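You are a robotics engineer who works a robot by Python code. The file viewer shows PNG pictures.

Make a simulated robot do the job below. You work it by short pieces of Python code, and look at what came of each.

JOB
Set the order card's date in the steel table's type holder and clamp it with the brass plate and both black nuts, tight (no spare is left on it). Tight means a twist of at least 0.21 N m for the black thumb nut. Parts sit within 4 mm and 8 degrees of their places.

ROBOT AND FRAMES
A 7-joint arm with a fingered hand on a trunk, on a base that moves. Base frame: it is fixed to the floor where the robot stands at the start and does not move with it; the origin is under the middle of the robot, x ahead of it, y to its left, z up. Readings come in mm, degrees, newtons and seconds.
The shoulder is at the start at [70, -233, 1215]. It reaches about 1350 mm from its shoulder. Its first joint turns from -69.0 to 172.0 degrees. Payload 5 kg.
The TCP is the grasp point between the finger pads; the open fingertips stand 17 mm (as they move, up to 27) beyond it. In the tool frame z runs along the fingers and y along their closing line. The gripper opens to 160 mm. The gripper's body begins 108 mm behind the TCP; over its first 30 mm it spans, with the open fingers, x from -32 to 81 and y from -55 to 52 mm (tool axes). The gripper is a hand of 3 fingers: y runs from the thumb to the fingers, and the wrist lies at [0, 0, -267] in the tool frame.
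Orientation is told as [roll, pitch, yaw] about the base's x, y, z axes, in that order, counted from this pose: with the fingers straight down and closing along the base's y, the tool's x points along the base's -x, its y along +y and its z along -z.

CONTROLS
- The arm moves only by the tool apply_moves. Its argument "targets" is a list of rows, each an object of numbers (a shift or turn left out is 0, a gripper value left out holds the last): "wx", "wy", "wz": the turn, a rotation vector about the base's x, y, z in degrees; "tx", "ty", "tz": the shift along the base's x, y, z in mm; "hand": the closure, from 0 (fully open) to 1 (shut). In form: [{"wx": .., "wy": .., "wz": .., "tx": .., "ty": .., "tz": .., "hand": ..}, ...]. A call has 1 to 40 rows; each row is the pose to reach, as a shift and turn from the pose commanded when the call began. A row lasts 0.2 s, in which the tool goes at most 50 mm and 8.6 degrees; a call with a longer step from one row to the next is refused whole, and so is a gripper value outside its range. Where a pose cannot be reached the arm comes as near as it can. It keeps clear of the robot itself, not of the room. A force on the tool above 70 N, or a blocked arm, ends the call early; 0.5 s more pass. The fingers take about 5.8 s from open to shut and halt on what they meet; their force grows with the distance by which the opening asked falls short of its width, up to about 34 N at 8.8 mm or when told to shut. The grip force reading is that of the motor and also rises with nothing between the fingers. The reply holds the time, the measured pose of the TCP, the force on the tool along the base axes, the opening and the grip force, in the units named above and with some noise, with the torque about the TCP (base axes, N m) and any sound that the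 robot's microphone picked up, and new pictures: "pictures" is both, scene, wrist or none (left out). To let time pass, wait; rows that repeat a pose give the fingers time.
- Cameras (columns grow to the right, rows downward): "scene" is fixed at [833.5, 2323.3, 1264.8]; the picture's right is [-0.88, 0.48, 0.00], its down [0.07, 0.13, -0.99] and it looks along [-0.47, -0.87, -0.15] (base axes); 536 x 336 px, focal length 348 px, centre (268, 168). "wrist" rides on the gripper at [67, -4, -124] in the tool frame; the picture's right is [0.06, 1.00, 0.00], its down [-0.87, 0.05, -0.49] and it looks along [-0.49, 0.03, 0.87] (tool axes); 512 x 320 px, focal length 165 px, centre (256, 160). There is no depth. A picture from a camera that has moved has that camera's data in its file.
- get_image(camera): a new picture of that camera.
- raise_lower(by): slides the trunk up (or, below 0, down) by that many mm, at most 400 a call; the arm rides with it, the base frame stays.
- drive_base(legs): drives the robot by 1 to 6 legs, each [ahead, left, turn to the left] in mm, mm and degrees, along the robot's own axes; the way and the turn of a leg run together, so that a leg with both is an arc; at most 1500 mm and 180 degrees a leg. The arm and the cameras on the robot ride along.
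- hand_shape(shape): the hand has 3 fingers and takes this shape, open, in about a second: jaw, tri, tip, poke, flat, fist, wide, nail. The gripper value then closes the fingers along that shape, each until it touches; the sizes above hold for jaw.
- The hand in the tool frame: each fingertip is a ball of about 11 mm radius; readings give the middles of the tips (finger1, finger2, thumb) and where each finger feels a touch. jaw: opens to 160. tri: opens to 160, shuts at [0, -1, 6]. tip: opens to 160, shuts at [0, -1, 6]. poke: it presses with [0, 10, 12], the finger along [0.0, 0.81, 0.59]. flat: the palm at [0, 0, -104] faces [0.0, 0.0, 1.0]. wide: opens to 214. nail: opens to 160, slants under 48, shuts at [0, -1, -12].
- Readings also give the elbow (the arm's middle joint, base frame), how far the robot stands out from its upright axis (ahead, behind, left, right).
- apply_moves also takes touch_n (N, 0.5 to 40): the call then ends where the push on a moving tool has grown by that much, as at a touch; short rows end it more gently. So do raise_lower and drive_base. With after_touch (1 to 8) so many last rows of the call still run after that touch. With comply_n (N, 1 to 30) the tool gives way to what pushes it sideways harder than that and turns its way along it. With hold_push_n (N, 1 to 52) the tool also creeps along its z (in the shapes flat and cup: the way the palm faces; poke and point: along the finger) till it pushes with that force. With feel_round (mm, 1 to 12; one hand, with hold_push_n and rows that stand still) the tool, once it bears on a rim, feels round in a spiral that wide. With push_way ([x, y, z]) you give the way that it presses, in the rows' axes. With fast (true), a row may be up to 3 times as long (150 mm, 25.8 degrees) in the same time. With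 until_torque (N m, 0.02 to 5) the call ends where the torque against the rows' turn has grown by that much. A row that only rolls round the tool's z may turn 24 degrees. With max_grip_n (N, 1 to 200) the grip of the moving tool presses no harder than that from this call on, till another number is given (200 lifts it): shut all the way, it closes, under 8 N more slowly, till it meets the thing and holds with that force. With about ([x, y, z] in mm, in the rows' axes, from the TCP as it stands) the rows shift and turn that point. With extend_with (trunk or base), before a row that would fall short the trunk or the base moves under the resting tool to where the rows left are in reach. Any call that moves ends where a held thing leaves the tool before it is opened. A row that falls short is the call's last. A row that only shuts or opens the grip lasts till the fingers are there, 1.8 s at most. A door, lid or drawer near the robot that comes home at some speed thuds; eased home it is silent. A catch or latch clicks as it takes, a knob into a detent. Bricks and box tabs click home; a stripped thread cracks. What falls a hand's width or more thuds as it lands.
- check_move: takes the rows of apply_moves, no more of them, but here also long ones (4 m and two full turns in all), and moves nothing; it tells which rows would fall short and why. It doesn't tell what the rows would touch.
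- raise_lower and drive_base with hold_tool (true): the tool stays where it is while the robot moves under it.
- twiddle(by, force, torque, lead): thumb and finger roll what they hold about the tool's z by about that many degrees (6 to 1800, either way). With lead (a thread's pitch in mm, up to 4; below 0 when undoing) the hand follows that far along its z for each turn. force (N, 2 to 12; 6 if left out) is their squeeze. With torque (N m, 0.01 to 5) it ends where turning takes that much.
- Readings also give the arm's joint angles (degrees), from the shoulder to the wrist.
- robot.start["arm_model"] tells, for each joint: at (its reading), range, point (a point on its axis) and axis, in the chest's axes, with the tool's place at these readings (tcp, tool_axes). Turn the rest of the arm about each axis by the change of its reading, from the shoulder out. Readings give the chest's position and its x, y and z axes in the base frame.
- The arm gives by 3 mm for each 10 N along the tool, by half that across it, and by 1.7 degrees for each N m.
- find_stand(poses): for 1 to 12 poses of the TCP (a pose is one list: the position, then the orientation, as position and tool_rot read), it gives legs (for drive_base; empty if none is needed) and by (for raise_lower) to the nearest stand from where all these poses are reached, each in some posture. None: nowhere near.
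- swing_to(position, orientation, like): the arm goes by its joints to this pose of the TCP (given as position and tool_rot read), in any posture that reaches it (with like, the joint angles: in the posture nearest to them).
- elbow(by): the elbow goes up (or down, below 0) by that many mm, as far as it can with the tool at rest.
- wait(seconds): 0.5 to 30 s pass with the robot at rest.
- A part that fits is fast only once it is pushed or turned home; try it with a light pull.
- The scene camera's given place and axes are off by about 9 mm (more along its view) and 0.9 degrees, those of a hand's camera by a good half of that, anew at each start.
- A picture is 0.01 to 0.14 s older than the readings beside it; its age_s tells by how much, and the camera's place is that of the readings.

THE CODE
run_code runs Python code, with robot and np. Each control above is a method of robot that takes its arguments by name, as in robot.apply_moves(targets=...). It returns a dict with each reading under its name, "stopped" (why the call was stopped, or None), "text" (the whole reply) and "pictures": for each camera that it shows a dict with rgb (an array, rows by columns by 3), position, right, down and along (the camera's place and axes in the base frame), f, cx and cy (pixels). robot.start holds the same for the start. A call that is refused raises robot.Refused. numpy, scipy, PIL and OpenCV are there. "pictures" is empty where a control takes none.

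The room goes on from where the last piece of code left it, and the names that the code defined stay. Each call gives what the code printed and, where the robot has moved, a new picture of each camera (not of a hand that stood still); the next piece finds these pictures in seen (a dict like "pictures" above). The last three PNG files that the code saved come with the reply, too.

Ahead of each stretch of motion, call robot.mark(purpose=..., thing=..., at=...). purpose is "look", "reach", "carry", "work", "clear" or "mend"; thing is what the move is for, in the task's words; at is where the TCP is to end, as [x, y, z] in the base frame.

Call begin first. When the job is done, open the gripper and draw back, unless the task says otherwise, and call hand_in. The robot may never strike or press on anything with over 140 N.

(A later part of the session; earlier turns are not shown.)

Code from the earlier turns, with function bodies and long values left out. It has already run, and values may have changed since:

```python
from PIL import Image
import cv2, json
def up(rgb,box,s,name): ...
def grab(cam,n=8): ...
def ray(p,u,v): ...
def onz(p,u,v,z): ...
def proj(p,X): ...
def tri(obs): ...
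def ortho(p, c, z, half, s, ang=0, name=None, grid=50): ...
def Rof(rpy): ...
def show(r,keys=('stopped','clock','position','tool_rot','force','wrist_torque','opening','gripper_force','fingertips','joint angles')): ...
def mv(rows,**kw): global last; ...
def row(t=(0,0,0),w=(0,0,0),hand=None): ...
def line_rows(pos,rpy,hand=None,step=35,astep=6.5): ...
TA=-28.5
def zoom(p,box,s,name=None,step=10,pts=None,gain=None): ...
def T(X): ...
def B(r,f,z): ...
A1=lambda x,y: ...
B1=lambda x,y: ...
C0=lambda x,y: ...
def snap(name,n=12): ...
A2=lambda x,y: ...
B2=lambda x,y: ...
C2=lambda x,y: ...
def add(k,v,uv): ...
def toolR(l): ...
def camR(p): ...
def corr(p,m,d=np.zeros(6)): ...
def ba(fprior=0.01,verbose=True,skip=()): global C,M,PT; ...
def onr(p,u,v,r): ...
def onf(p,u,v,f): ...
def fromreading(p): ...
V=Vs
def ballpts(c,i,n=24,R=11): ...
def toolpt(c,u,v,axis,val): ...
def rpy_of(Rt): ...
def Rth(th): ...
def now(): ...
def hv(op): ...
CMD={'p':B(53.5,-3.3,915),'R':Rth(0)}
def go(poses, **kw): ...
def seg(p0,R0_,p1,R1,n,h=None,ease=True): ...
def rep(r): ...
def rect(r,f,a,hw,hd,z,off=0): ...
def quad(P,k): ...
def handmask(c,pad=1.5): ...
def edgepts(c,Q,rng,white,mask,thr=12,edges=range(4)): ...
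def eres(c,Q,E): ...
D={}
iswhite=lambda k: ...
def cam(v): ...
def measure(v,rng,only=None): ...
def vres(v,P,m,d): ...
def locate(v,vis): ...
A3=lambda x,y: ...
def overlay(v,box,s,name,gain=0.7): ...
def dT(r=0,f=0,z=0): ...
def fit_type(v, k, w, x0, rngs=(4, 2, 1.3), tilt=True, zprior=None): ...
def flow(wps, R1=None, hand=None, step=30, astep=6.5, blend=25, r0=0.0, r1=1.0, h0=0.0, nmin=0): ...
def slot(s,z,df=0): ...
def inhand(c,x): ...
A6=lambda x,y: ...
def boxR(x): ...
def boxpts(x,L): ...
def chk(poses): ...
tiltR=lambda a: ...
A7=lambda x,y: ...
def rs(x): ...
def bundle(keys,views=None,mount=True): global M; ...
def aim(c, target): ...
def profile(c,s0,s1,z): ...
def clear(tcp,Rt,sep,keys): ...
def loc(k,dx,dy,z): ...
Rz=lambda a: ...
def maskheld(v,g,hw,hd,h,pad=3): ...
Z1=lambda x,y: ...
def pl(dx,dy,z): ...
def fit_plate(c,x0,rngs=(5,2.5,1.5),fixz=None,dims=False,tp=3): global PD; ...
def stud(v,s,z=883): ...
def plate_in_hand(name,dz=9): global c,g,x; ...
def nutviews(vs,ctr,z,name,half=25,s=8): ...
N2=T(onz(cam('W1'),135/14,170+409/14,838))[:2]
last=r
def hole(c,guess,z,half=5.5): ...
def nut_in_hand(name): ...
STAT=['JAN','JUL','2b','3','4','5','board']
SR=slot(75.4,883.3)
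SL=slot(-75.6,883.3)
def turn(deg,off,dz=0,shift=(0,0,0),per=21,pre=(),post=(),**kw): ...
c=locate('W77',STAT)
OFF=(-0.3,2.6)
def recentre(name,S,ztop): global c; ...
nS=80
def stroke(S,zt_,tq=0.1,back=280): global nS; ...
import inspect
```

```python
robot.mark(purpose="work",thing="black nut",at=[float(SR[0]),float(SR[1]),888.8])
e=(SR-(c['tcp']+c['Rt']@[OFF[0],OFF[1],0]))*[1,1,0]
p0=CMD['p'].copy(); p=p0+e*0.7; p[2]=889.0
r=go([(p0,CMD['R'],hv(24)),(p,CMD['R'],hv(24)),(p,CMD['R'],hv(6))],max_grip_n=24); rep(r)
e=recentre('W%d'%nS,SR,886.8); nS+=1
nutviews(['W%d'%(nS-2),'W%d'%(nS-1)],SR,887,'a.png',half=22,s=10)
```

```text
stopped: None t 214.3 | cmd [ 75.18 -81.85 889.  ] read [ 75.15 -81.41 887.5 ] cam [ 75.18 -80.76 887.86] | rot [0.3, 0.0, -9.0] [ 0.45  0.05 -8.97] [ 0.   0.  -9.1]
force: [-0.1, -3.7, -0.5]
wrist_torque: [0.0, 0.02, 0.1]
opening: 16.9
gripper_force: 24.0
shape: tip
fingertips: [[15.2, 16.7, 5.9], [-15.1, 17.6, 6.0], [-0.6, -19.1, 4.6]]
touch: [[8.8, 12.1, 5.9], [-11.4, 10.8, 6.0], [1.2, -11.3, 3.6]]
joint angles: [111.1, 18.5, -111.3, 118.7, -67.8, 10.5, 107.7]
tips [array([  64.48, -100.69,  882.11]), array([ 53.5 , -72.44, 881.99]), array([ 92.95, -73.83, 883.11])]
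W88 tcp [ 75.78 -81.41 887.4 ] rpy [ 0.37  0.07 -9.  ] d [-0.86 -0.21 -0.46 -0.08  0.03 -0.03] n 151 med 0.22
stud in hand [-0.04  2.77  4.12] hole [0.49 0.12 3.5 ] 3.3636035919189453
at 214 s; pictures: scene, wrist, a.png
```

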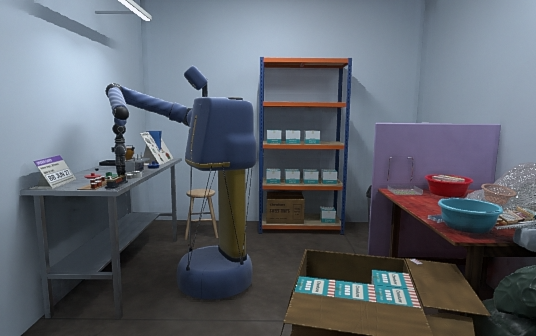

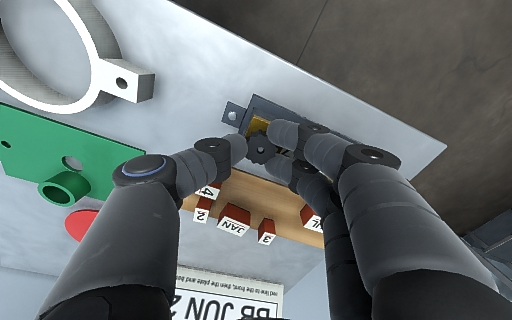

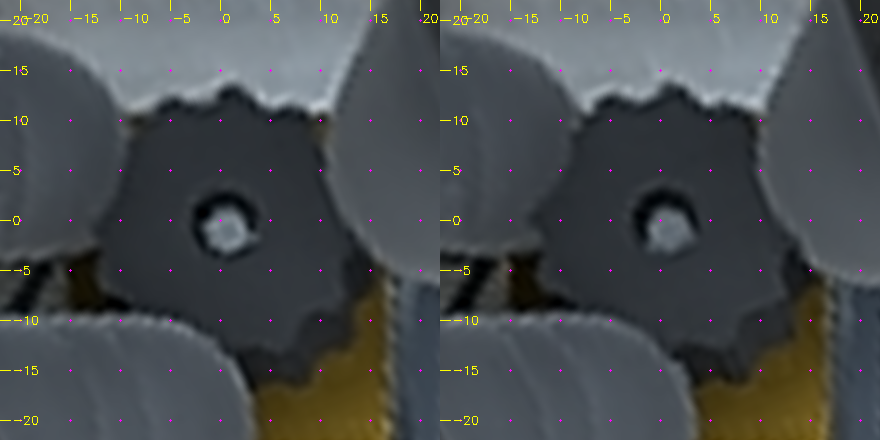

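```python
r=turn(-45,OFF,per=2.5,until_torque=0.2); rep(r)
e=recentre('W%d'%nS,SR,886.8); nS+=1
nutviews(['W%d'%(nS-2),'W%d'%(nS-1)],SR,887,'a.png',half=22,s=10)
im=robot.get_image(camera='wrist'); print(im.keys()); print(im['text'])
```

```text
stopped: stopped in row 7: the torque grew by the amount asked; the commanded pose is now the measured one t 217.2 | cmd [ 77.01 -82.1  887.7 ] read [ 77.01 -82.1  887.7 ] cam [ 75.29 -82.03 886.8 ] | rot [0.4, 0.0, -22.2] [  0.46  -0.07 -22.25] [  0.    0.  -22.2]
force: [0.2, -1.5, 1.0]
wrist_torque: [0.03, -0.05, 0.2]
opening: 16.9
gripper_force: 24.5
shape: tip
fingertips: [[15.1, 15.1, 6.1], [-15.1, 17.6, 6.0], [-0.6, -19.1, 4.6]]
touch: [[9.1, 11.1, 6.8], [-11.1, 12.3, 5.6], [2.2, -10.3, 4.7]]
joint angles: [110.1, 18.8, -110.0, 118.8, -69.3, 9.9, 120.8]
stopped in row 7: the torque grew by the amount asked; the commanded pose is now the measured one
tips [array([ 61.87, -98.68, 880.81]), array([ 56.1 , -68.93, 880.96]), array([ 94.17, -79.35, 882.05])]
W89 tcp [ 76.19 -82.6  887.54] rpy [  0.44  -0.03 -22.22] d [-0.93 -0.52  0.73 -0.    0.04  0.03] n 208 med 0.30
stud in hand [-0.62  2.99  4.26] hole [ 0.43 -0.55  3.5 ] 3.436400604248047
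dict_keys(['stopped', 'text', 'taken', 'pictures'])
taken
at 217 s; pictures: scene, wrist, a.png
```

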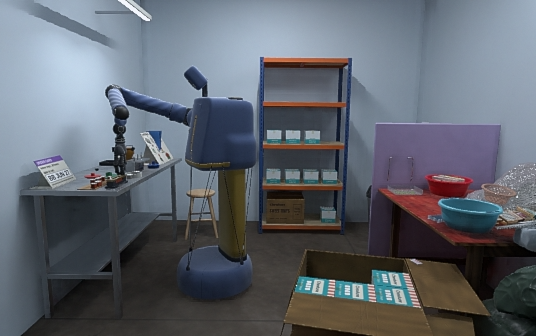

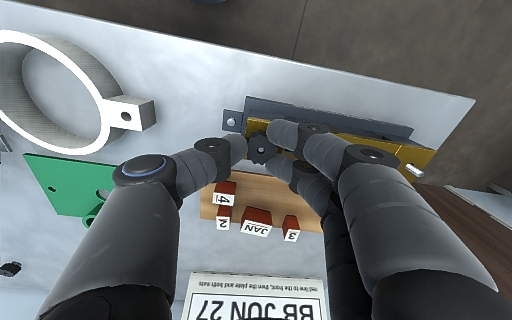

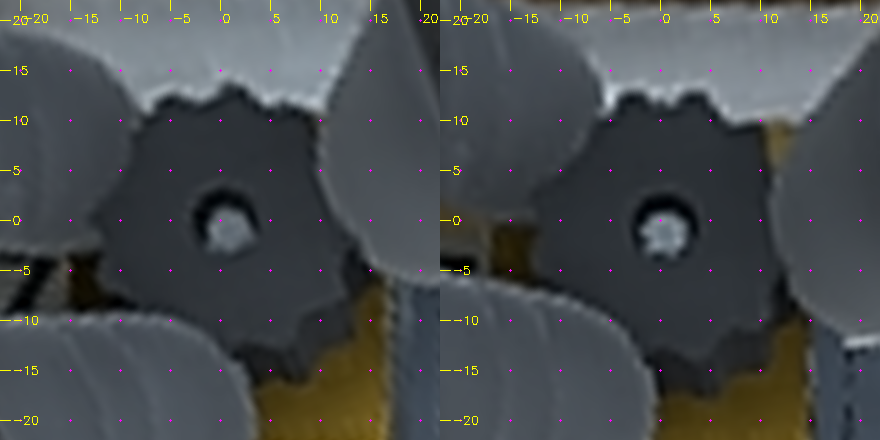

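```python
r=turn(-5,OFF,per=1.7,post=[None,None,None]); rep(r)
e=recentre('W%d'%nS,SR,886.8); nS+=1
nutviews(['W%d'%(nS-2),'W%d'%(nS-1)],SR,887,'a.png',half=22,s=10)
```

```text
stopped: None t 218.7 | cmd [ 77.16 -82.59 887.7 ] read [ 77.16 -82.59 887.7 ] cam [ 75.69 -82.7  887.77] | rot [0.2, 0.1, -27.3] [  0.34   0.13 -27.22] [  0.    0.  -27.2]
force: [3.1, -0.3, 0.4]
mean force: [2.5, -0.32, 0.58]
wrist_torque: [-0.01, -0.06, 0.34]
opening: 17.0
gripper_force: 24.0
shape: tip
fingertips: [[15.1, 15.1, 6.1], [-14.9, 19.3, 6.5], [-0.6, -19.1, 4.6]]
touch: [[9.4, 13.0, 5.8], [-10.9, 11.6, 6.0], [0.6, -11.1, 3.8]]
joint angles: [109.7, 18.9, -109.5, 118.8, -69.8, 9.9, 125.7]
tips [array([ 60.9 , -98.14, 881.79]), array([ 56.03, -68.24, 881.35]), array([ 94.75, -81.68, 883.05])]
W90 tcp [ 76.25 -83.09 887.48] rpy [  0.24   0.17 -27.23] d [-0.62 -0.3  -0.29 -0.07  0.08 -0.01] n 221 med 0.29
stud in hand [-0.86  3.09  4.19] hole [ 0.37 -0.33  3.5 ] 3.4172988891601563
at 219 s; pictures: scene, wrist, a.png
```

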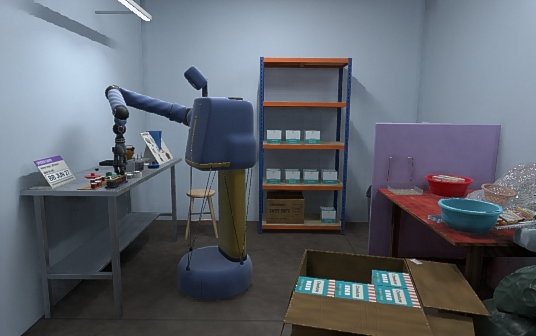

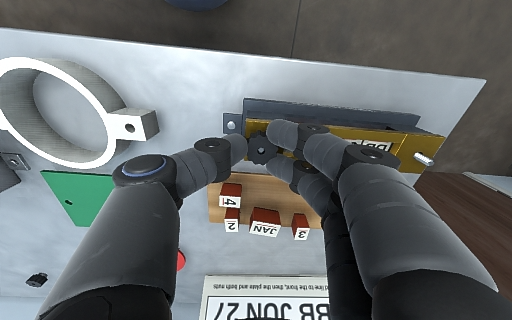

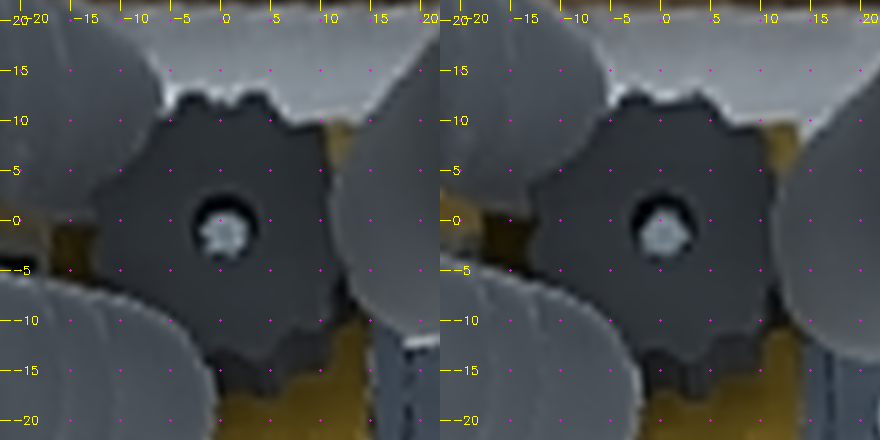

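```python
print([(k,np.round(T(V[k]['last']['position'])).tolist(),V[k]['last']['tool_rot'][2]) for k in list(V)[-32:] if 'last' in V[k]])
print(T(N2))
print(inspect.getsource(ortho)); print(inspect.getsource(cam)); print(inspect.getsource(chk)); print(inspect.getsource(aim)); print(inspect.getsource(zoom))
Image.fromarray(np.hstack([ortho(cam(v),N2,838,(50,50),5,TA,grid=10) for v in ['W89','W90']])).save('a.png')
```

```text
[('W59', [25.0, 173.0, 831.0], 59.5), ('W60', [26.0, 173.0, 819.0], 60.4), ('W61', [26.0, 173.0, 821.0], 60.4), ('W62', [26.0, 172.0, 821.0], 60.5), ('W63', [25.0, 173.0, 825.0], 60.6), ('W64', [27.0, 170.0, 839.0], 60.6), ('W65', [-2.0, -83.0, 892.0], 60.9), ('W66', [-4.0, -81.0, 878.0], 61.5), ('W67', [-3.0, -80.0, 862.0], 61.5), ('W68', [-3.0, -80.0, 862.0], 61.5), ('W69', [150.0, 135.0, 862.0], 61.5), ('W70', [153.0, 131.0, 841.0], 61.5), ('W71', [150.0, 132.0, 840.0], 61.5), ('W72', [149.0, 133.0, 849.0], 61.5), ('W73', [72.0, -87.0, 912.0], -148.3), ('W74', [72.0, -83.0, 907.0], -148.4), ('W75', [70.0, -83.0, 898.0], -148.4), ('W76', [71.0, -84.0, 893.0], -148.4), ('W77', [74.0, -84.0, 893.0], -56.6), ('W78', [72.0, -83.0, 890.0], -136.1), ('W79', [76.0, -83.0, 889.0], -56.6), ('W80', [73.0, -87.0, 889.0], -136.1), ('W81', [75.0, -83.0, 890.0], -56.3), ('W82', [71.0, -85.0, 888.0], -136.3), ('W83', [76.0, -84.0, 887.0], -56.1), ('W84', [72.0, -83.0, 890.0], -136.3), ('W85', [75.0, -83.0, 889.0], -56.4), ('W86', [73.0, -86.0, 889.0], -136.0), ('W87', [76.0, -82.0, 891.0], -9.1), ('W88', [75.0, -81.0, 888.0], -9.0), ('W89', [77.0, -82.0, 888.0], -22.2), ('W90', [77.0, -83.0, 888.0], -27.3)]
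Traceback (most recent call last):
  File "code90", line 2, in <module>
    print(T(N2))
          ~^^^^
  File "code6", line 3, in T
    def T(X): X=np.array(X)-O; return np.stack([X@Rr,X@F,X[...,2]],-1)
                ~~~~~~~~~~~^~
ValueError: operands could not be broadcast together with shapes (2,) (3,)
at 219 s; pictures: none, as the robot has not moved
```

```python
print(N2)
XN2=B(N2[0],N2[1],838)
Image.fromarray(np.hstack([ortho(cam(v),XN2,838,(50,50),5,TA,grid=10) for v in ['W89','W90']])).save('a.png')
def inview(v,X):
    c_=cam(v); d=X-np.array(c_['position']); z=d@np.array(c_['along'])
    if z<=0: return None
    u=c_['cx']+c_['f']*(d@np.array(c_['right']))/z; w=c_['cy']+c_['f']*(d@np.array(c_['down']))/z
    return (round(u),round(w),round(z)) if 0<u<512 and 0<w<320 else None
for v in V:
    try:
        q=inview(v,XN2)
        if q: print(v,q)
    except Exception as e: print(v,'err',e)
```

```text
[503.22 283.35]
W1 (10, 199, 377)
W77 (165, 316, 435)
W78 (480, 283, 341)
W79 (167, 317, 435)
W80 (480, 283, 342)
W81 (164, 318, 431)
W82 (481, 283, 342)
W83 (164, 318, 431)
W84 (480, 282, 341)
W85 (165, 316, 434)
W86 (478, 282, 344)
W89 (4, 274, 317)
W90 (33, 285, 338)
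at 219 s; pictures: a.png
```

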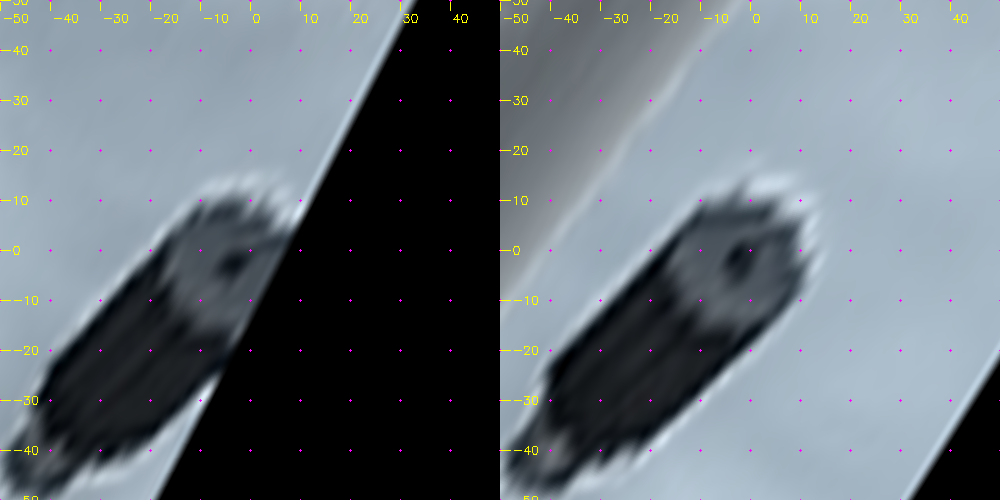

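```python
Image.fromarray(np.vstack([np.array(Image.fromarray(V[v]['rgb']).resize((1024,640),Image.BICUBIC)) for v in ['W86','W1']])).save('a.png')
ortho(cam('W86'),B(450,130,820),819.3,(350,300),1.5,TA,name='b.png',grid=50)
sc=grab('scene'); zoom(sc,(20,100,200,200),6,'c.png',step=20);
```

```text
at 219 s; pictures: a.png, b.png, c.png
```

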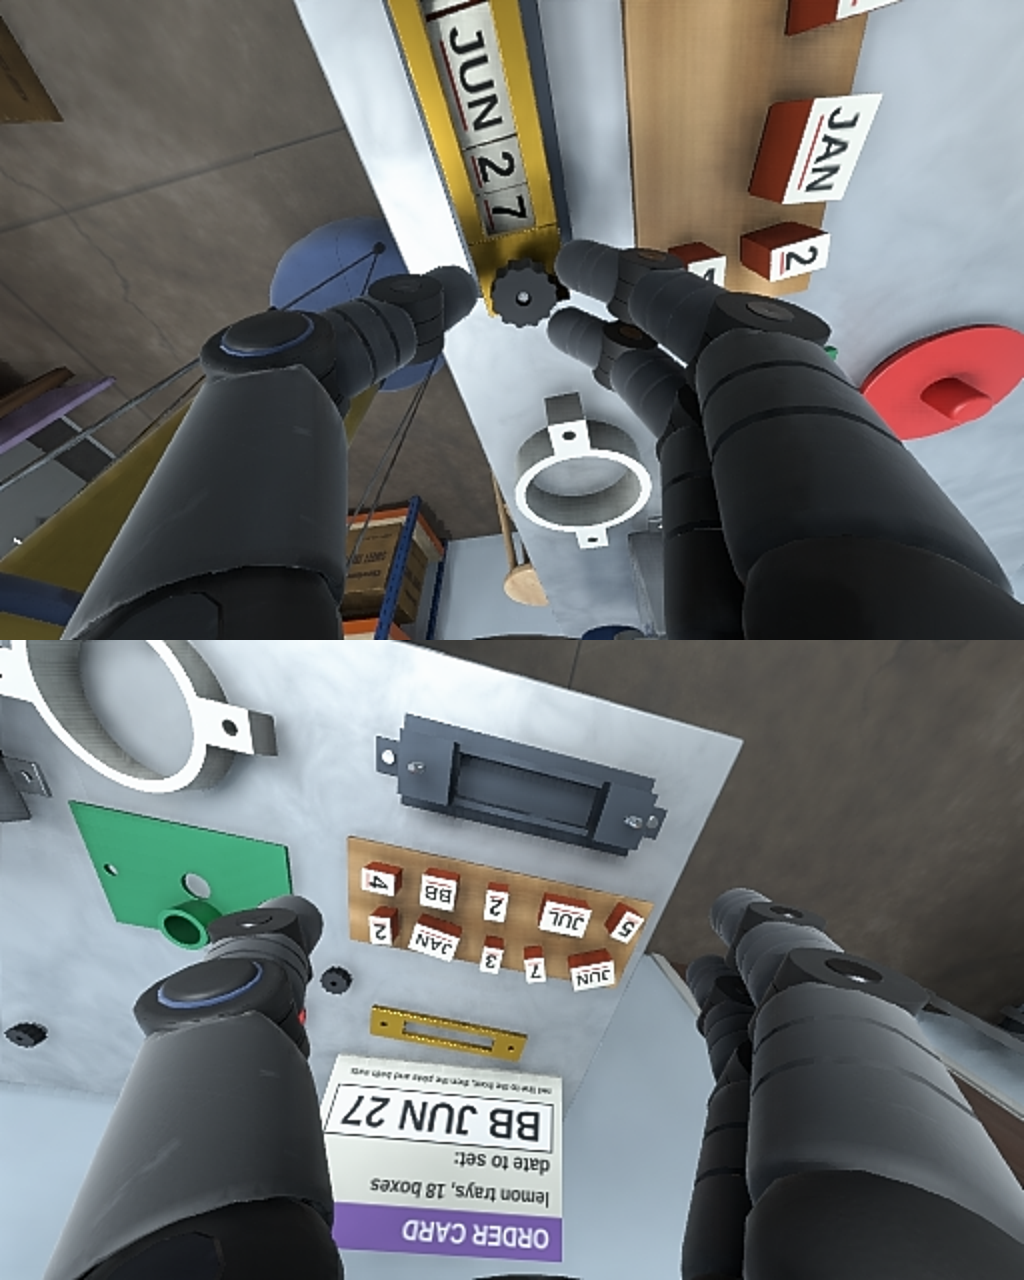

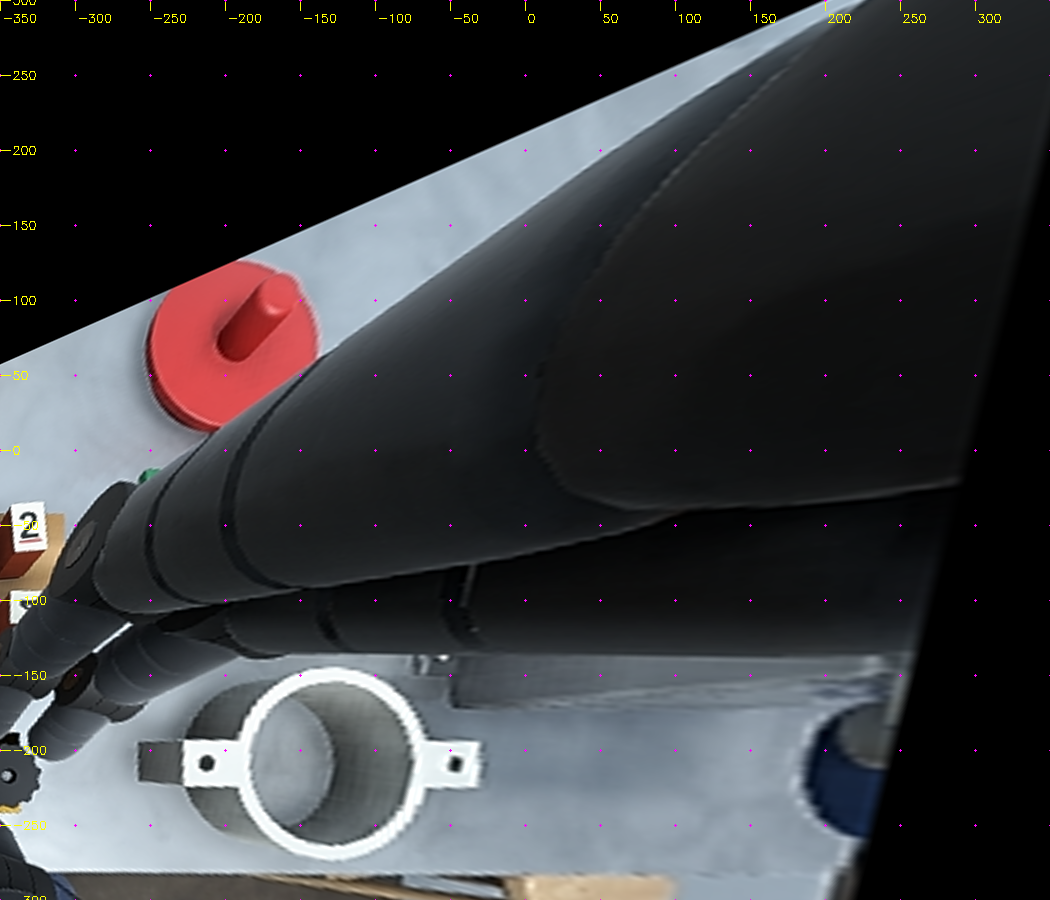

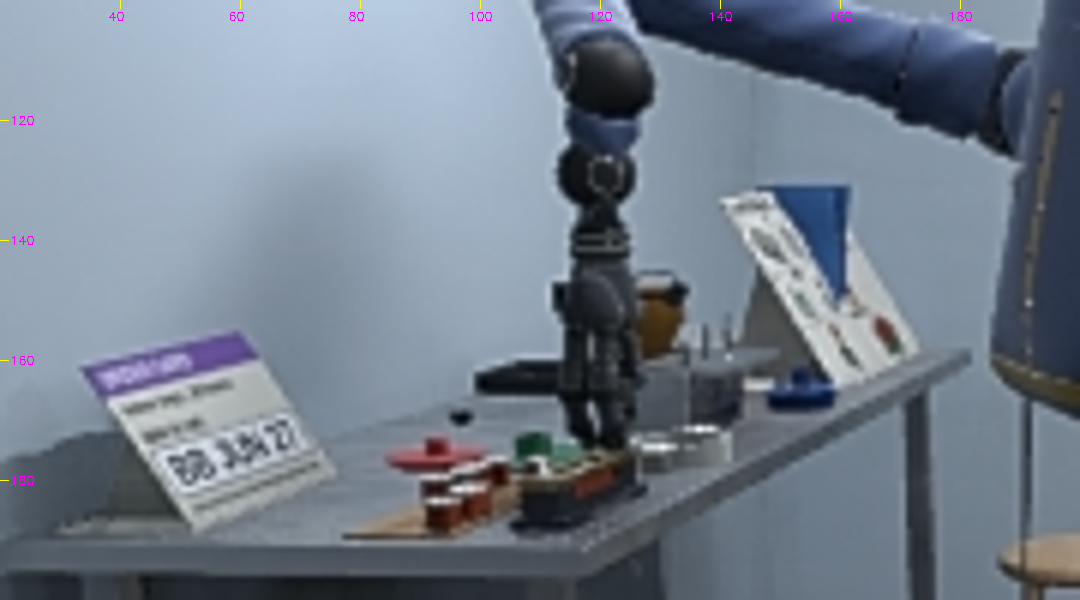

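```python
ortho(cam('W85'),B(450,130,820),819.3,(350,300),1.5,TA,name='b.png',grid=50)
zoom(V['W85'],(0,180,260,320),4,'a.png',step=20)
N2=np.array([501.5,282.5])
Rn=tiltR(-1)@Rth(0)
print(rpy_of(Rn))
p0=CMD['p']; t0=T(p0)
path=flow([B(t0[0],t0[1],950),B(N2[0],N2[1]+2.3,950),B(N2[0],N2[1]+2.3,864)],Rn,hv(34),step=36,blend=45,r0=0.08,r1=0.8)
print(len(path)); chk(path)
```

```text
[ 1.   0.  61.5]
21
every row is in reach
fingertips at the last pose, as now bent (base frame): [[710.0, -531.0, 858.0], [722.0, -503.0, 858.0], [748.0, -535.0, 859.0]]
at 219 s; pictures: scene, wrist, b.png, a.png
```

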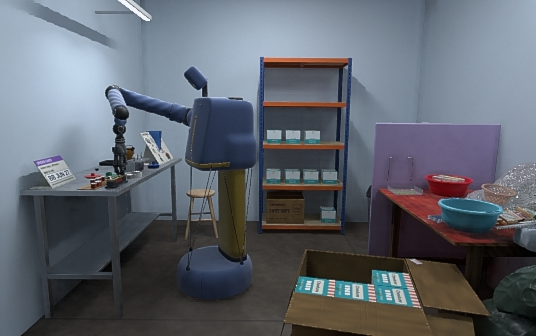

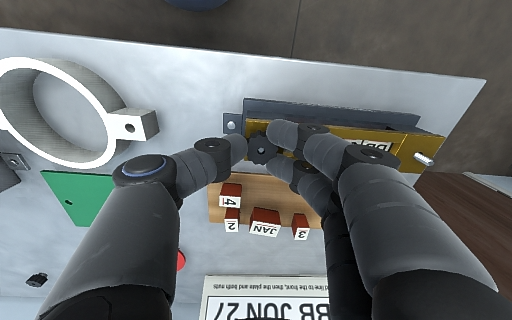

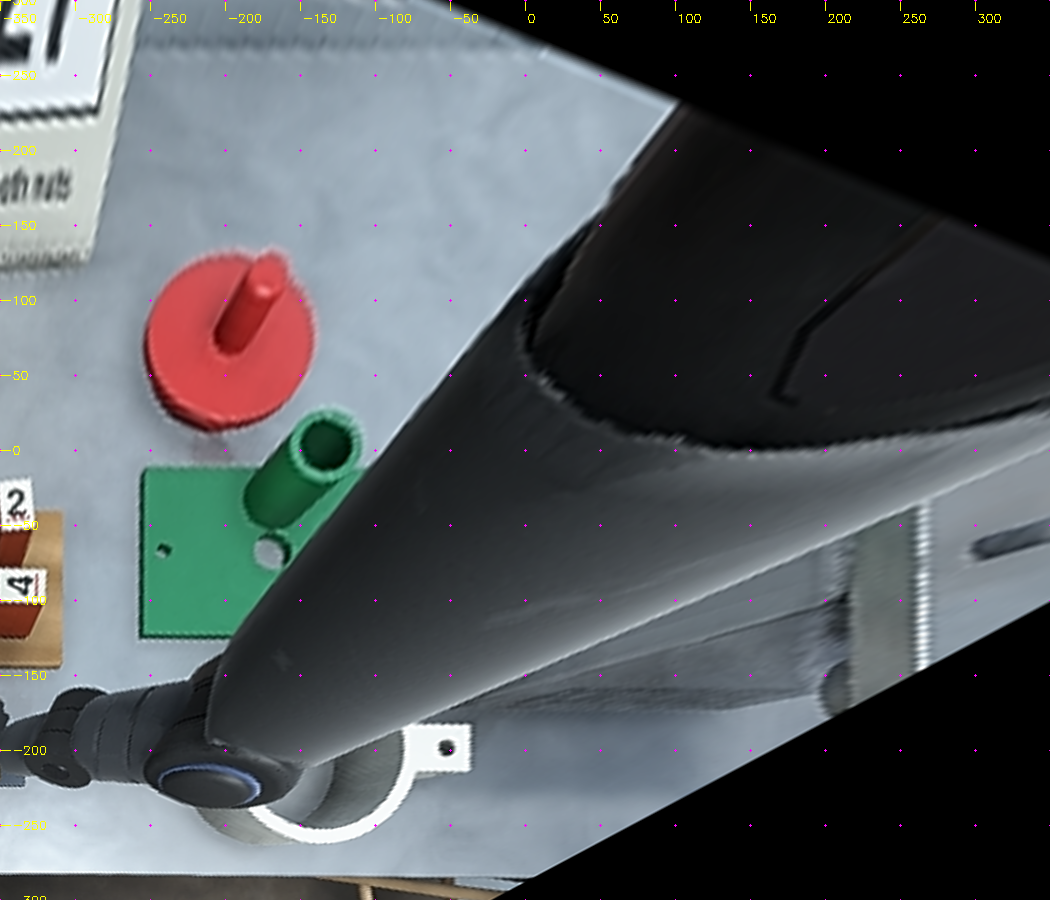

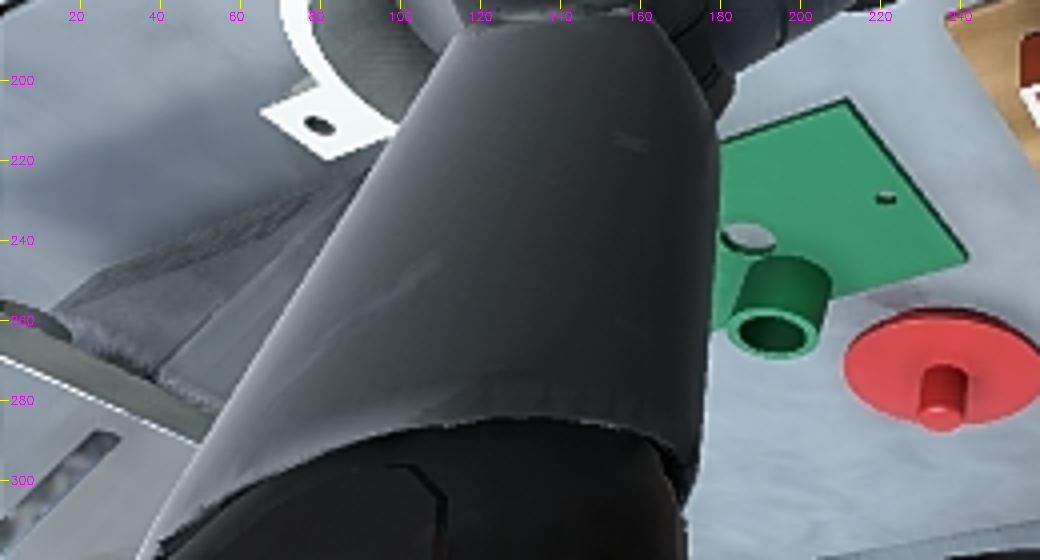

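```python
robot.mark(purpose="clear",thing="black nut",at=[float(a) for a in CMD['p']+[0,0,2]])
r=go([(CMD['p'],CMD['R'],hv(34))]); print(r['opening'],r['force'],r['wrist_torque'])
snap('W91',12)
t0=T(CMD['p']); tgt=B(N2[0],N2[1]+2.3,866)
robot.mark(purpose="reach",thing="black nut",at=[float(a) for a in tgt])
path=flow([B(t0[0],t0[1],950),B(N2[0],N2[1]+2.3,950),tgt],Rn,hv(34),step=34,blend=45,r0=0.08,r1=0.8)
r=go(path); rep(r)
w=snap('W92',24); c=corr(w,M)
X,rad=hole(c,XN2,838,half=9); print(T(X),rad)
nutviews(['W92'],B(N2[0],N2[1],838),838,'a.png',half=35,s=8)
locate('W91',STAT); nutviews(['W90','W91'],SR,887,'b.png',half=22,s=10)
```

```text
34.8 [-0.4, 0.9, -0.2] [-0.05, -0.02, 0.0]
stopped: None t 224.8 | cmd [501.5 284.8 866. ] read [500.64 285.71 866.7 ] cam [501.51 284.59 866.8 ] | rot [1.1, 0.3, 61.0] [ 1.27  0.18 61.02] [ 1.   0.  61.5]
force: [1.1, 0.2, 0.0]
wrist_torque: [0.0, 0.0, -0.03]
opening: 34.4
gripper_force: 0.0
shape: tip
fingertips: [[14.8, 28.1, 6.1], [-15.2, 26.9, 6.5], [0.3, -29.6, 5.8]]
joint angles: [119.4, 58.3, -131.6, 99.0, -72.6, 12.9, -24.0]
tips [array([516.09, 256.24, 861.38]), array([486.1 , 257.68, 860.85]), array([502.08, 314.05, 860.35])]
[502.34 281.84 838.  ] 3.259893798828125
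W91 tcp [ 76.51 -83.82 887.61] rpy [  0.1    0.18 -27.76] d [ 0.93 -0.09 -0.43  0.01  0.05  0.07] n 259 med 0.32
at 225 s; pictures: scene, wrist, a.png, b.png
```

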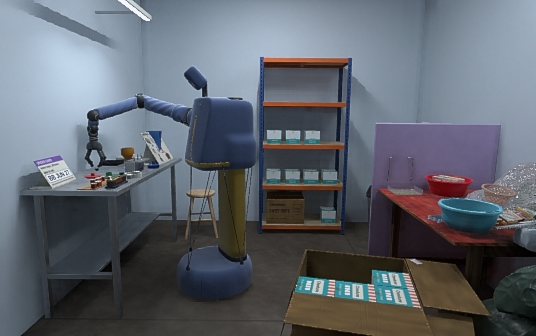

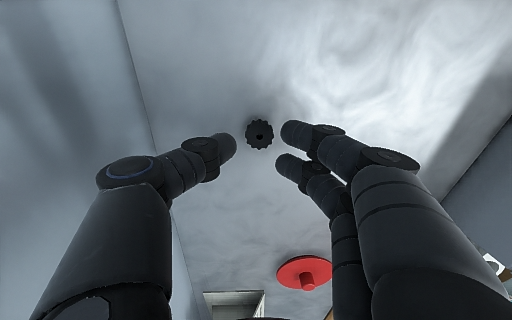

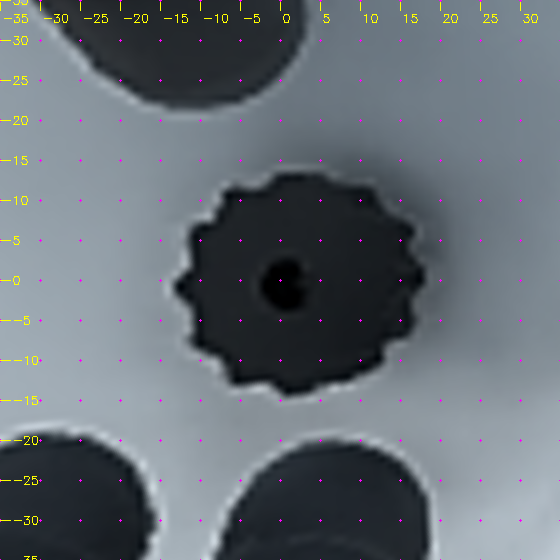

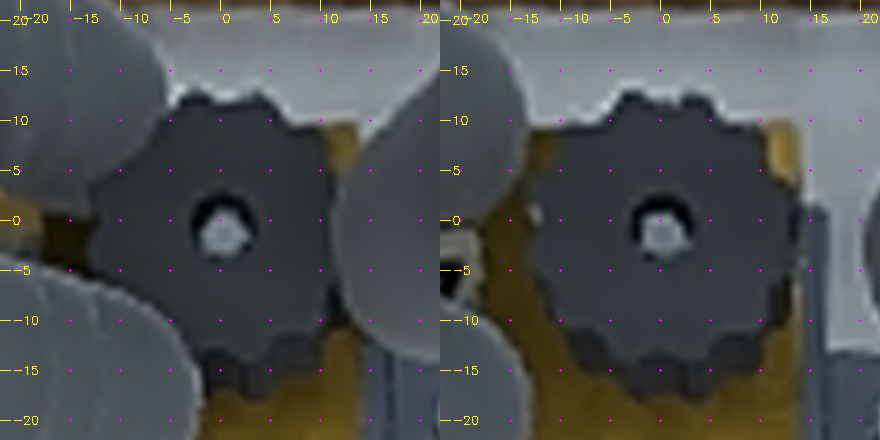

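```python
N2=T(X)[:2]
tgt=B(N2[0]+0.3,N2[1]+2.3,839.2)
robot.mark(purpose="reach",thing="black nut",at=[float(a) for a in tgt])
p=aim(c,tgt); print(T(p))
r=go([(CMD['p']+(p-CMD['p'])*np.array([min(1,k*1.6),min(1,k*1.6),k]),Rn,hv(34)) for k in (0.2,0.4,0.6,0.78,0.92,1)],touch_n=3); rep(r)
w=snap('W93',24); c=corr(w,M)
X,rad=hole(c,B(N2[0],N2[1],838),838,half=8); print(T(X),rad, c['Rt'].T@(X-c['tcp']))
nutviews(['W70'],B(151,130,838),838,'b.png',half=35,s=8)
nutviews(['W92','W93'],B(N2[0],N2[1],838),838,'a.png',half=35,s=8)
print(T(cam('W70')['tcp']),T(cam('W71')['tcp']))
```

```text
[502.63 284.36 838.4 ]
stopped: stopped in row 6: the force on the tool changed by as much as was asked; the commanded pose now lies on the row's line, as far along as the tool got t 226.8 | cmd [500.88 285.27 839.5 ] read [500.88 285.27 839.5 ] cam [501.56 284.88 840.21] | rot [1.0, 0.3, 61.0] [ 1.04  0.16 61.04] [ 1.   0.  61.5]
force: [-0.1, -0.7, 0.8]
wrist_torque: [0.0, -0.05, -0.01]
opening: 34.7
gripper_force: 0.2
shape: tip
fingertips: [[14.8, 28.1, 6.1], [-15.2, 26.9, 6.5], [0.3, -29.6, 5.8]]
touch: [-, -, [-1.7, -31.6, 18.1]]
joint angles: [117.0, 58.4, -131.6, 98.7, -70.6, 11.4, -24.0]
stopped in row 6: the force on the tool changed by as much as was asked; the commanded pose now lies on the row's line, as far along as the tool got
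tips [array([516.15, 256.56, 834.66]), array([486.16, 257.99, 834.15]), array([502.11, 314.37, 833.87])]
[501.03 281.68 838.  ] 3.3742923736572266 [-0.51  3.17  2.26]
[152.25 132.52 838.78] [150.04 132.26 838.82]
at 227 s; pictures: scene, wrist, b.png, a.png
```

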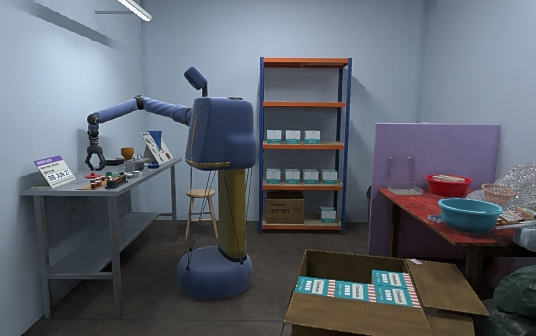

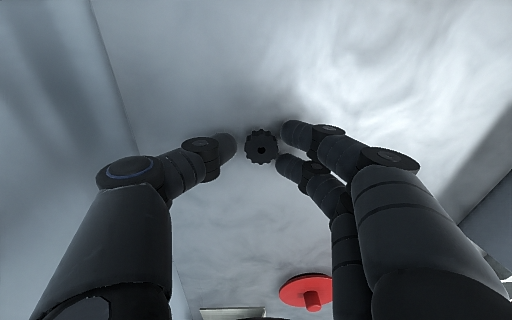

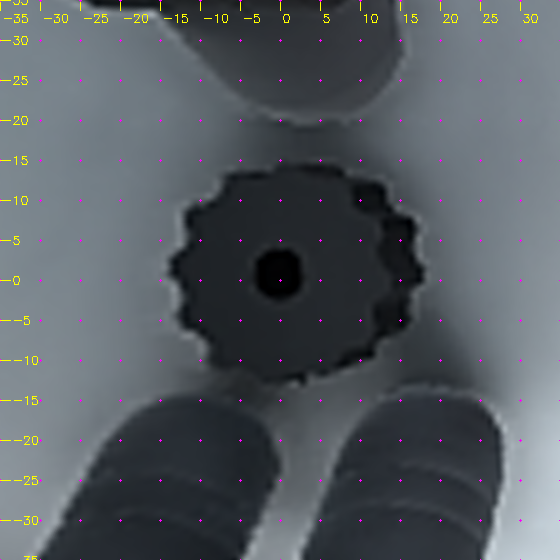

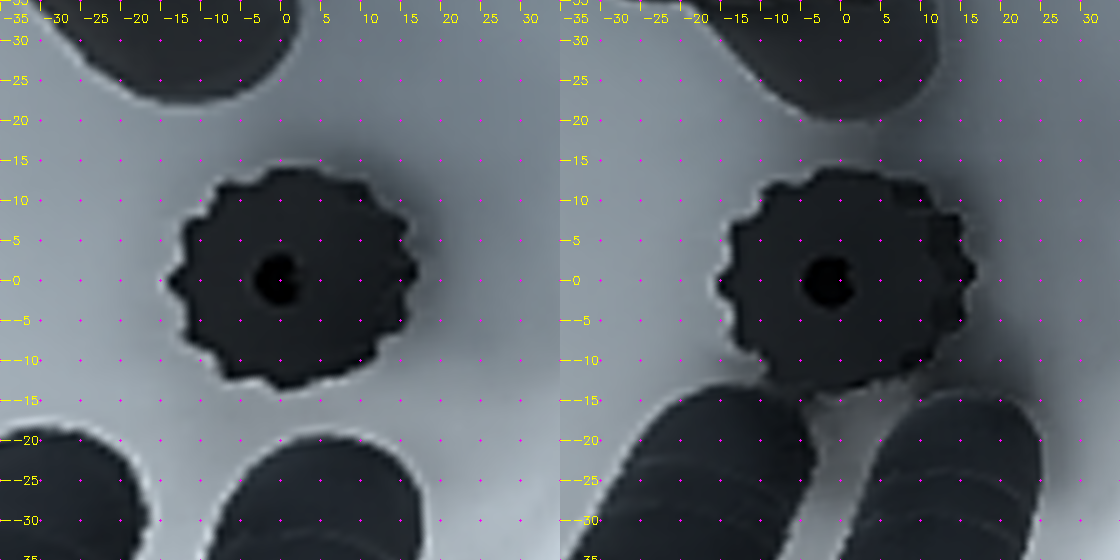

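```python
p=CMD['p']+[0,0,0.7]+dT(0.3,-0.4,0)
r=go([(p,Rn,hv(34)),(p,Rn,hv(6))],max_grip_n=6); rep(r)
g=np.array([-0.6,2.8,0.9]); gg=nut_in_hand('W94')
if r['gripper_force']>3 and 14<r['opening']<21:
    robot.mark(purpose="carry",thing="black nut",at=[float(SL[0]),float(SL[1]),910.0])
    r=go([(p+[0,0,z],Rn,None) for z in (3,8,14)]); rep(r)
    gg=nut_in_hand('W95')
    Image.fromarray(np.hstack([zoom(V[v],(220,110,310,190),6,gain=0.6) for v in ('W72','W95')])).save('a.png')
```

```text
stopped: None t 228.1 | cmd [501.18 284.87 840.2 ] read [501.98 284.5  840.4 ] cam [503.73 283.36 839.88] | rot [1.1, 0.1, 61.0] [ 1.15  0.1  61.07] [ 1.   0.  61.5]
force: [-0.5, 1.0, -0.4]
wrist_torque: [0.04, 0.03, 0.01]
opening: 15.9
gripper_force: 4.4
shape: tip
fingertips: [[14.7, 19.9, 7.5], [-14.6, 19.9, 6.4], [-0.1, -20.8, 5.5]]
touch: [[8.7, 14.5, 6.2], [-10.6, 12.3, 7.4], [-0.5, -11.0, 5.8]]
joint angles: [117.1, 58.5, -131.5, 98.8, -70.8, 11.5, -24.0]
tips [array([518.29, 263.2 , 832.81]), array([488.99, 263.44, 833.85]), array([503.79, 304.04, 833.96])]
nut in hand [-0.83  2.94  0.9 ] 3.2851600646972656
stopped: None t 229.0 | cmd [501.18 284.87 854.2 ] read [501.48 284.8  853.6 ] cam [501.93 284.92 852.55] | rot [1.1, 0.1, 61.0] [ 1.2   0.13 60.93] [ 1.   0.  61.5]
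force: [0.8, 0.1, -0.3]
wrist_torque: [-0.01, -0.01, -0.01]
opening: 15.6
gripper_force: 4.1
shape: tip
fingertips: [[14.7, 19.9, 7.5], [-14.6, 19.9, 6.4], [-0.1, -20.8, 5.5]]
touch: [[7.7, 13.5, 6.6], [-11.0, 12.5, 6.4], [-0.2, -10.3, 5.5]]
joint angles: [118.0, 58.6, -131.1, 98.9, -72.0, 12.0, -24.1]
tips [array([516.44, 264.72, 845.5 ]), array([487.14, 265.04, 846.54]), array([502.05, 305.6 , 846.62])]
nut in hand [-0.7   2.81  0.9 ] 3.2622756958007812
at 229 s; pictures: scene, wrist, a.png
```

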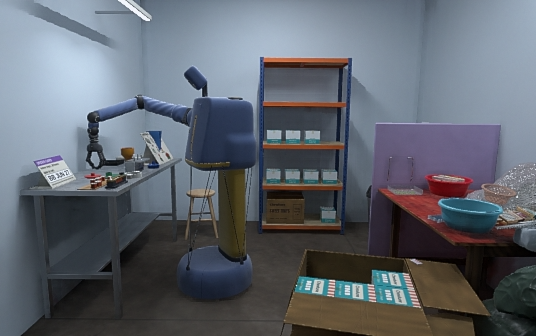

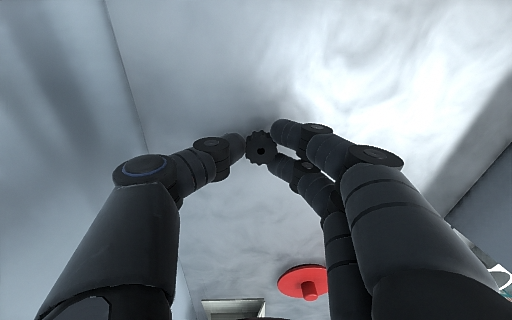

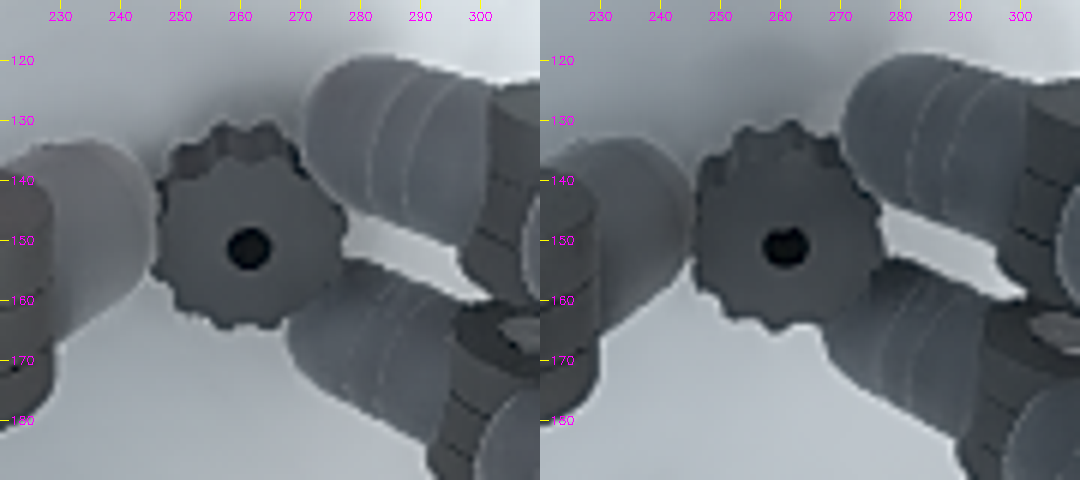

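```python
for v in ('W70','W72','W73','W74','W75','W76','W77'): print(v,V[v]['last']['tool_rot'],rpy_of(cam(v)['Rt']),T(cam(v)['tcp']),V[v]['last']['joint angles'], cam(v)['Rt'].T@(SR-cam(v)['tcp']))
g=np.array([-0.6,2.8,0.9])
R1=Rth(165)
tgt=SL+[0,0,7+18.7]-R1@g
print(T(SL),T(tgt))
t0=T(CMD['p'])
path=flow([B(t0[0],t0[1],945),np.array([tgt[0],tgt[1],945]),tgt],R1,None,step=28,astep=6.8,blend=45,r0=0.03,r1=0.97)
print(len(path))
if chk(path):
    robot.mark(purpose="carry",thing="black nut",at=[float(a) for a in tgt])
    r=go(path); rep(r)
    gg=nut_in_hand('W96'); c=locate('W96',STAT)
    print('stud in hand',c['Rt'].T@(SL-c['tcp']))
    nutviews(['W96'],SL,868.4,'a.png',half=60,s=6)
```

```text
W70 [1.3, -0.1, 61.5] [ 1.33  0.01 61.48] [152.25 132.52 838.78] [109.7, 29.5, -121.4, 103.0, -65.2, 12.9, 9.9] [-79.04 215.84 -39.53]
W72 [1.3, -0.2, 61.5] [ 1.33 -0.16 61.47] [151.33 132.31 848.9 ] [110.2, 29.5, -121.0, 102.9, -65.7, 13.5, 9.8] [-78.17 215.41 -29.2 ]
W73 [1.3, -0.1, -148.3] [   1.32   -0.12 -148.34] [ 70.79 -86.14 910.73] [123.0, 12.4, -122.8, 119.5, -54.9, 16.2, -108.9] [-0.07  3.85 27.52]
W74 [0.1, -0.2, -148.4] [   0.1    -0.27 -148.38] [ 71.74 -83.96 906.92] [122.4, 13.3, -123.0, 119.3, -54.2, 16.2, -109.7] [-0.27  2.08 23.62]
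W75 [0.1, -0.2, -148.4] [   0.13   -0.27 -148.4 ] [ 71.23 -83.35 897.85] [121.7, 13.1, -123.3, 119.1, -54.1, 15.5, -109.8] [-1.06  1.81 14.56]
W76 [0.1, -0.2, -148.4] [   0.13   -0.21 -148.38] [ 71.41 -84.05 891.84] [121.6, 12.8, -123.8, 119.2, -53.5, 15.0, -109.7] [-0.59  2.33  8.54]
W77 [-0.2, 0.1, -56.6] [ -0.35   0.11 -56.4 ] [ 74.9  -84.42 891.39] [102.3, 20.5, -100.0, 117.9, -79.8, 7.6, 153.6] [-1.04  2.6   8.07]
[-77.87 -81.49 883.3 ] [-79.18 -84.04 909.9 ]
31
every row is in reach
fingertips at the last pose, as now bent (base frame): [[708.0, 156.0, 902.0], [687.0, 135.0, 902.0], [668.0, 174.0, 904.0]]
stopped: None t 236.3 | cmd [-79.18 -84.04 909.9 ] read [-78.11 -85.42 909.  ] cam [-78.7  -83.83 909.23] | rot [-0.2, 0.1, -134.3] [   0.02    0.05 -134.31] [   0.     0.  -133.5]
force: [1.6, -0.2, -0.5]
wrist_torque: [0.0, 0.04, 0.0]
opening: 15.6
gripper_force: 4.7
shape: tip
fingertips: [[14.7, 19.9, 7.5], [-14.6, 19.9, 6.4], [-0.1, -20.8, 5.5]]
touch: [[8.5, 14.7, 6.3], [-11.2, 12.0, 7.4], [0.2, -11.4, 5.8]]
joint angles: [117.8, 1.8, -118.8, 101.2, -57.6, 21.8, -127.1]
tips [array([-87.43, -60.68, 901.75]), array([-59.24, -68.66, 902.82]), array([ -84.27, -103.87,  903.72])]
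nut in hand [-0.7   2.81  0.9 ] 3.1766286849975587
W96 tcp [-78.4  -84.91 908.68] rpy [  -0.16    0.12 -134.28] d [-1.09  0.25 -0.55  0.17  0.09  0.02] n 296 med 0.24
stud in hand [ 0.37  3.51 25.37]
at 236 s; pictures: scene, wrist, a.png
```

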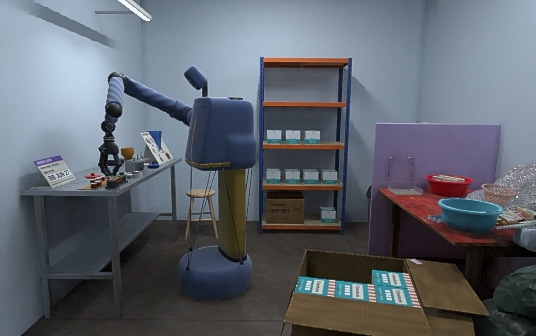

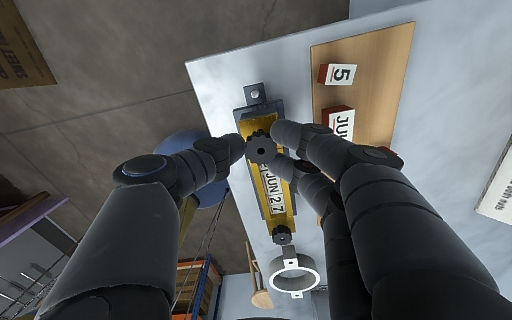

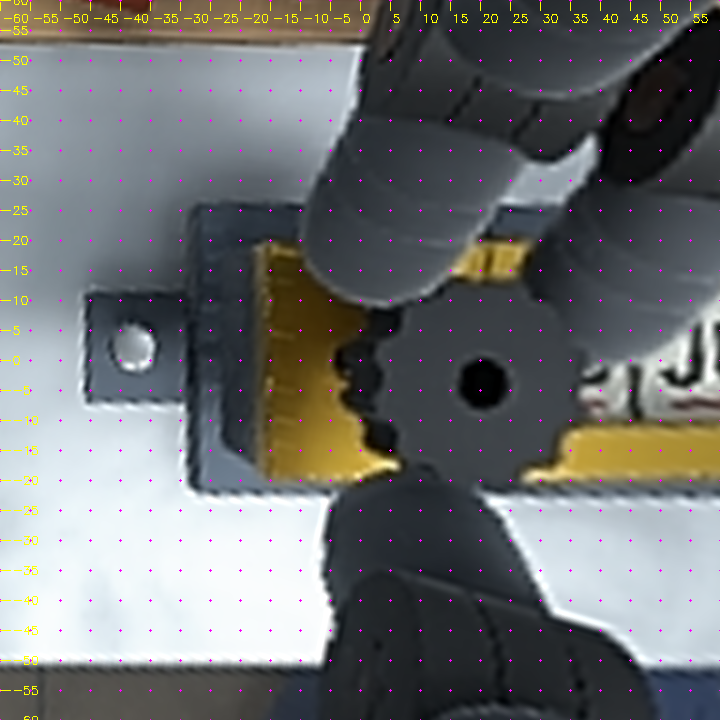

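```python
vs=[(v,inview(v,SL)) for v in V if v in D and inview(v,SL)]
print(vs)
sel=[v for v,q in sorted(vs,key=lambda a:np.linalg.norm(cam(a[0])['position']-SL))][:18]
print(sel)
ims=[ortho(cam(v),SL,883.3,(12,12),9,TA,grid=4) for v in sel]
for im,v in zip(ims,sel): cv2.putText(im,v,(80,200),0,0.6,(0,255,0),2)
Image.fromarray(np.vstack([np.hstack(ims[i:i+6]) for i in range(0,18,6)])).save('a.png')
```

```text
[('W0', (166, 172, 405)), ('W1', (320, 92, 222)), ('W2', (308, 228, 230)), ('W3', (282, 271, 205)), ('W4', (278, 280, 195)), ('W5', (282, 288, 188)), ('W6', (250, 189, 182)), ('W7', (176, 206, 163)), ('W8', (154, 240, 131)), ('W9', (159, 231, 138)), ('W10', (46, 281, 87)), ('W11', (47, 279, 87)), ('W12', (324, 240, 186)), ('W13', (337, 267, 161)), ('W14', (252, 201, 152)), ('W15', (253, 215, 139)), ('W16', (253, 213, 139)), ('W17', (215, 229, 139)), ('W18', (200, 212, 205)), ('W19', (197, 216, 200)), ('W20', (189, 204, 180)), ('W21', (219, 228, 215)), ('W22', (218, 252, 193)), ('W24', (199, 246, 177)), ('W25', (151, 232, 163)), ('W26', (151, 232, 163)), ('W27', (65, 284, 75)), ('W28', (66, 284, 76)), ('W29', (373, 224, 175)), ('W30', (389, 247, 158)), ('W31', (389, 247, 156)), ('W32', (386, 243, 159)), ('W33', (382, 237, 164)), ('W34', (241, 237, 177)), ('W35', (242, 251, 165)), ('W36', (242, 250, 165)), ('W37', (207, 258, 155)), ('W38', (325, 233, 175)), ('W39', (332, 257, 156)), ('W40', (334, 256, 155)), ('W41', (253, 229, 173)), ('W42', (252, 243, 159)), ('W43', (251, 243, 159)), ('W44', (219, 235, 138)), ('W45', (218, 248, 146)), ('W46', (396, 197, 162)), ('W47', (421, 215, 140)), ('W48', (422, 215, 140)), ('W49', (252, 210, 179)), ('W50', (253, 212, 175)), ('W51', (255, 234, 152)), ('W52', (255, 234, 152)), ('W53', (502, 250, 180)), ('W65', (252, 210, 180)),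 ('W66', (253, 220, 167)), ('W67', (253, 233, 154)), ('W68', (253, 233, 154)), ('W69', (396, 306, 240)), ('W77', (468, 66, 111)), ('W79', (473, 63, 108)), ('W81', (470, 65, 110)), ('W83', (472, 65, 109)), ('W85', (472, 66, 109)), ('W87', (394, 200, 172)), ('W88', (396, 202, 169)), ('W89', (422, 175, 153)), ('W90', (432, 163, 146)), ('W91', (433, 163, 145)), ('W96', (261, 139, 157))]
['W28', 'W27', 'W15', 'W16', 'W11', 'W10', 'W17', 'W44', 'W14', 'W96', 'W8', 'W52', 'W51', 'W68', 'W67', 'W45', 'W9', 'W66']
at 236 s; pictures: a.png
```

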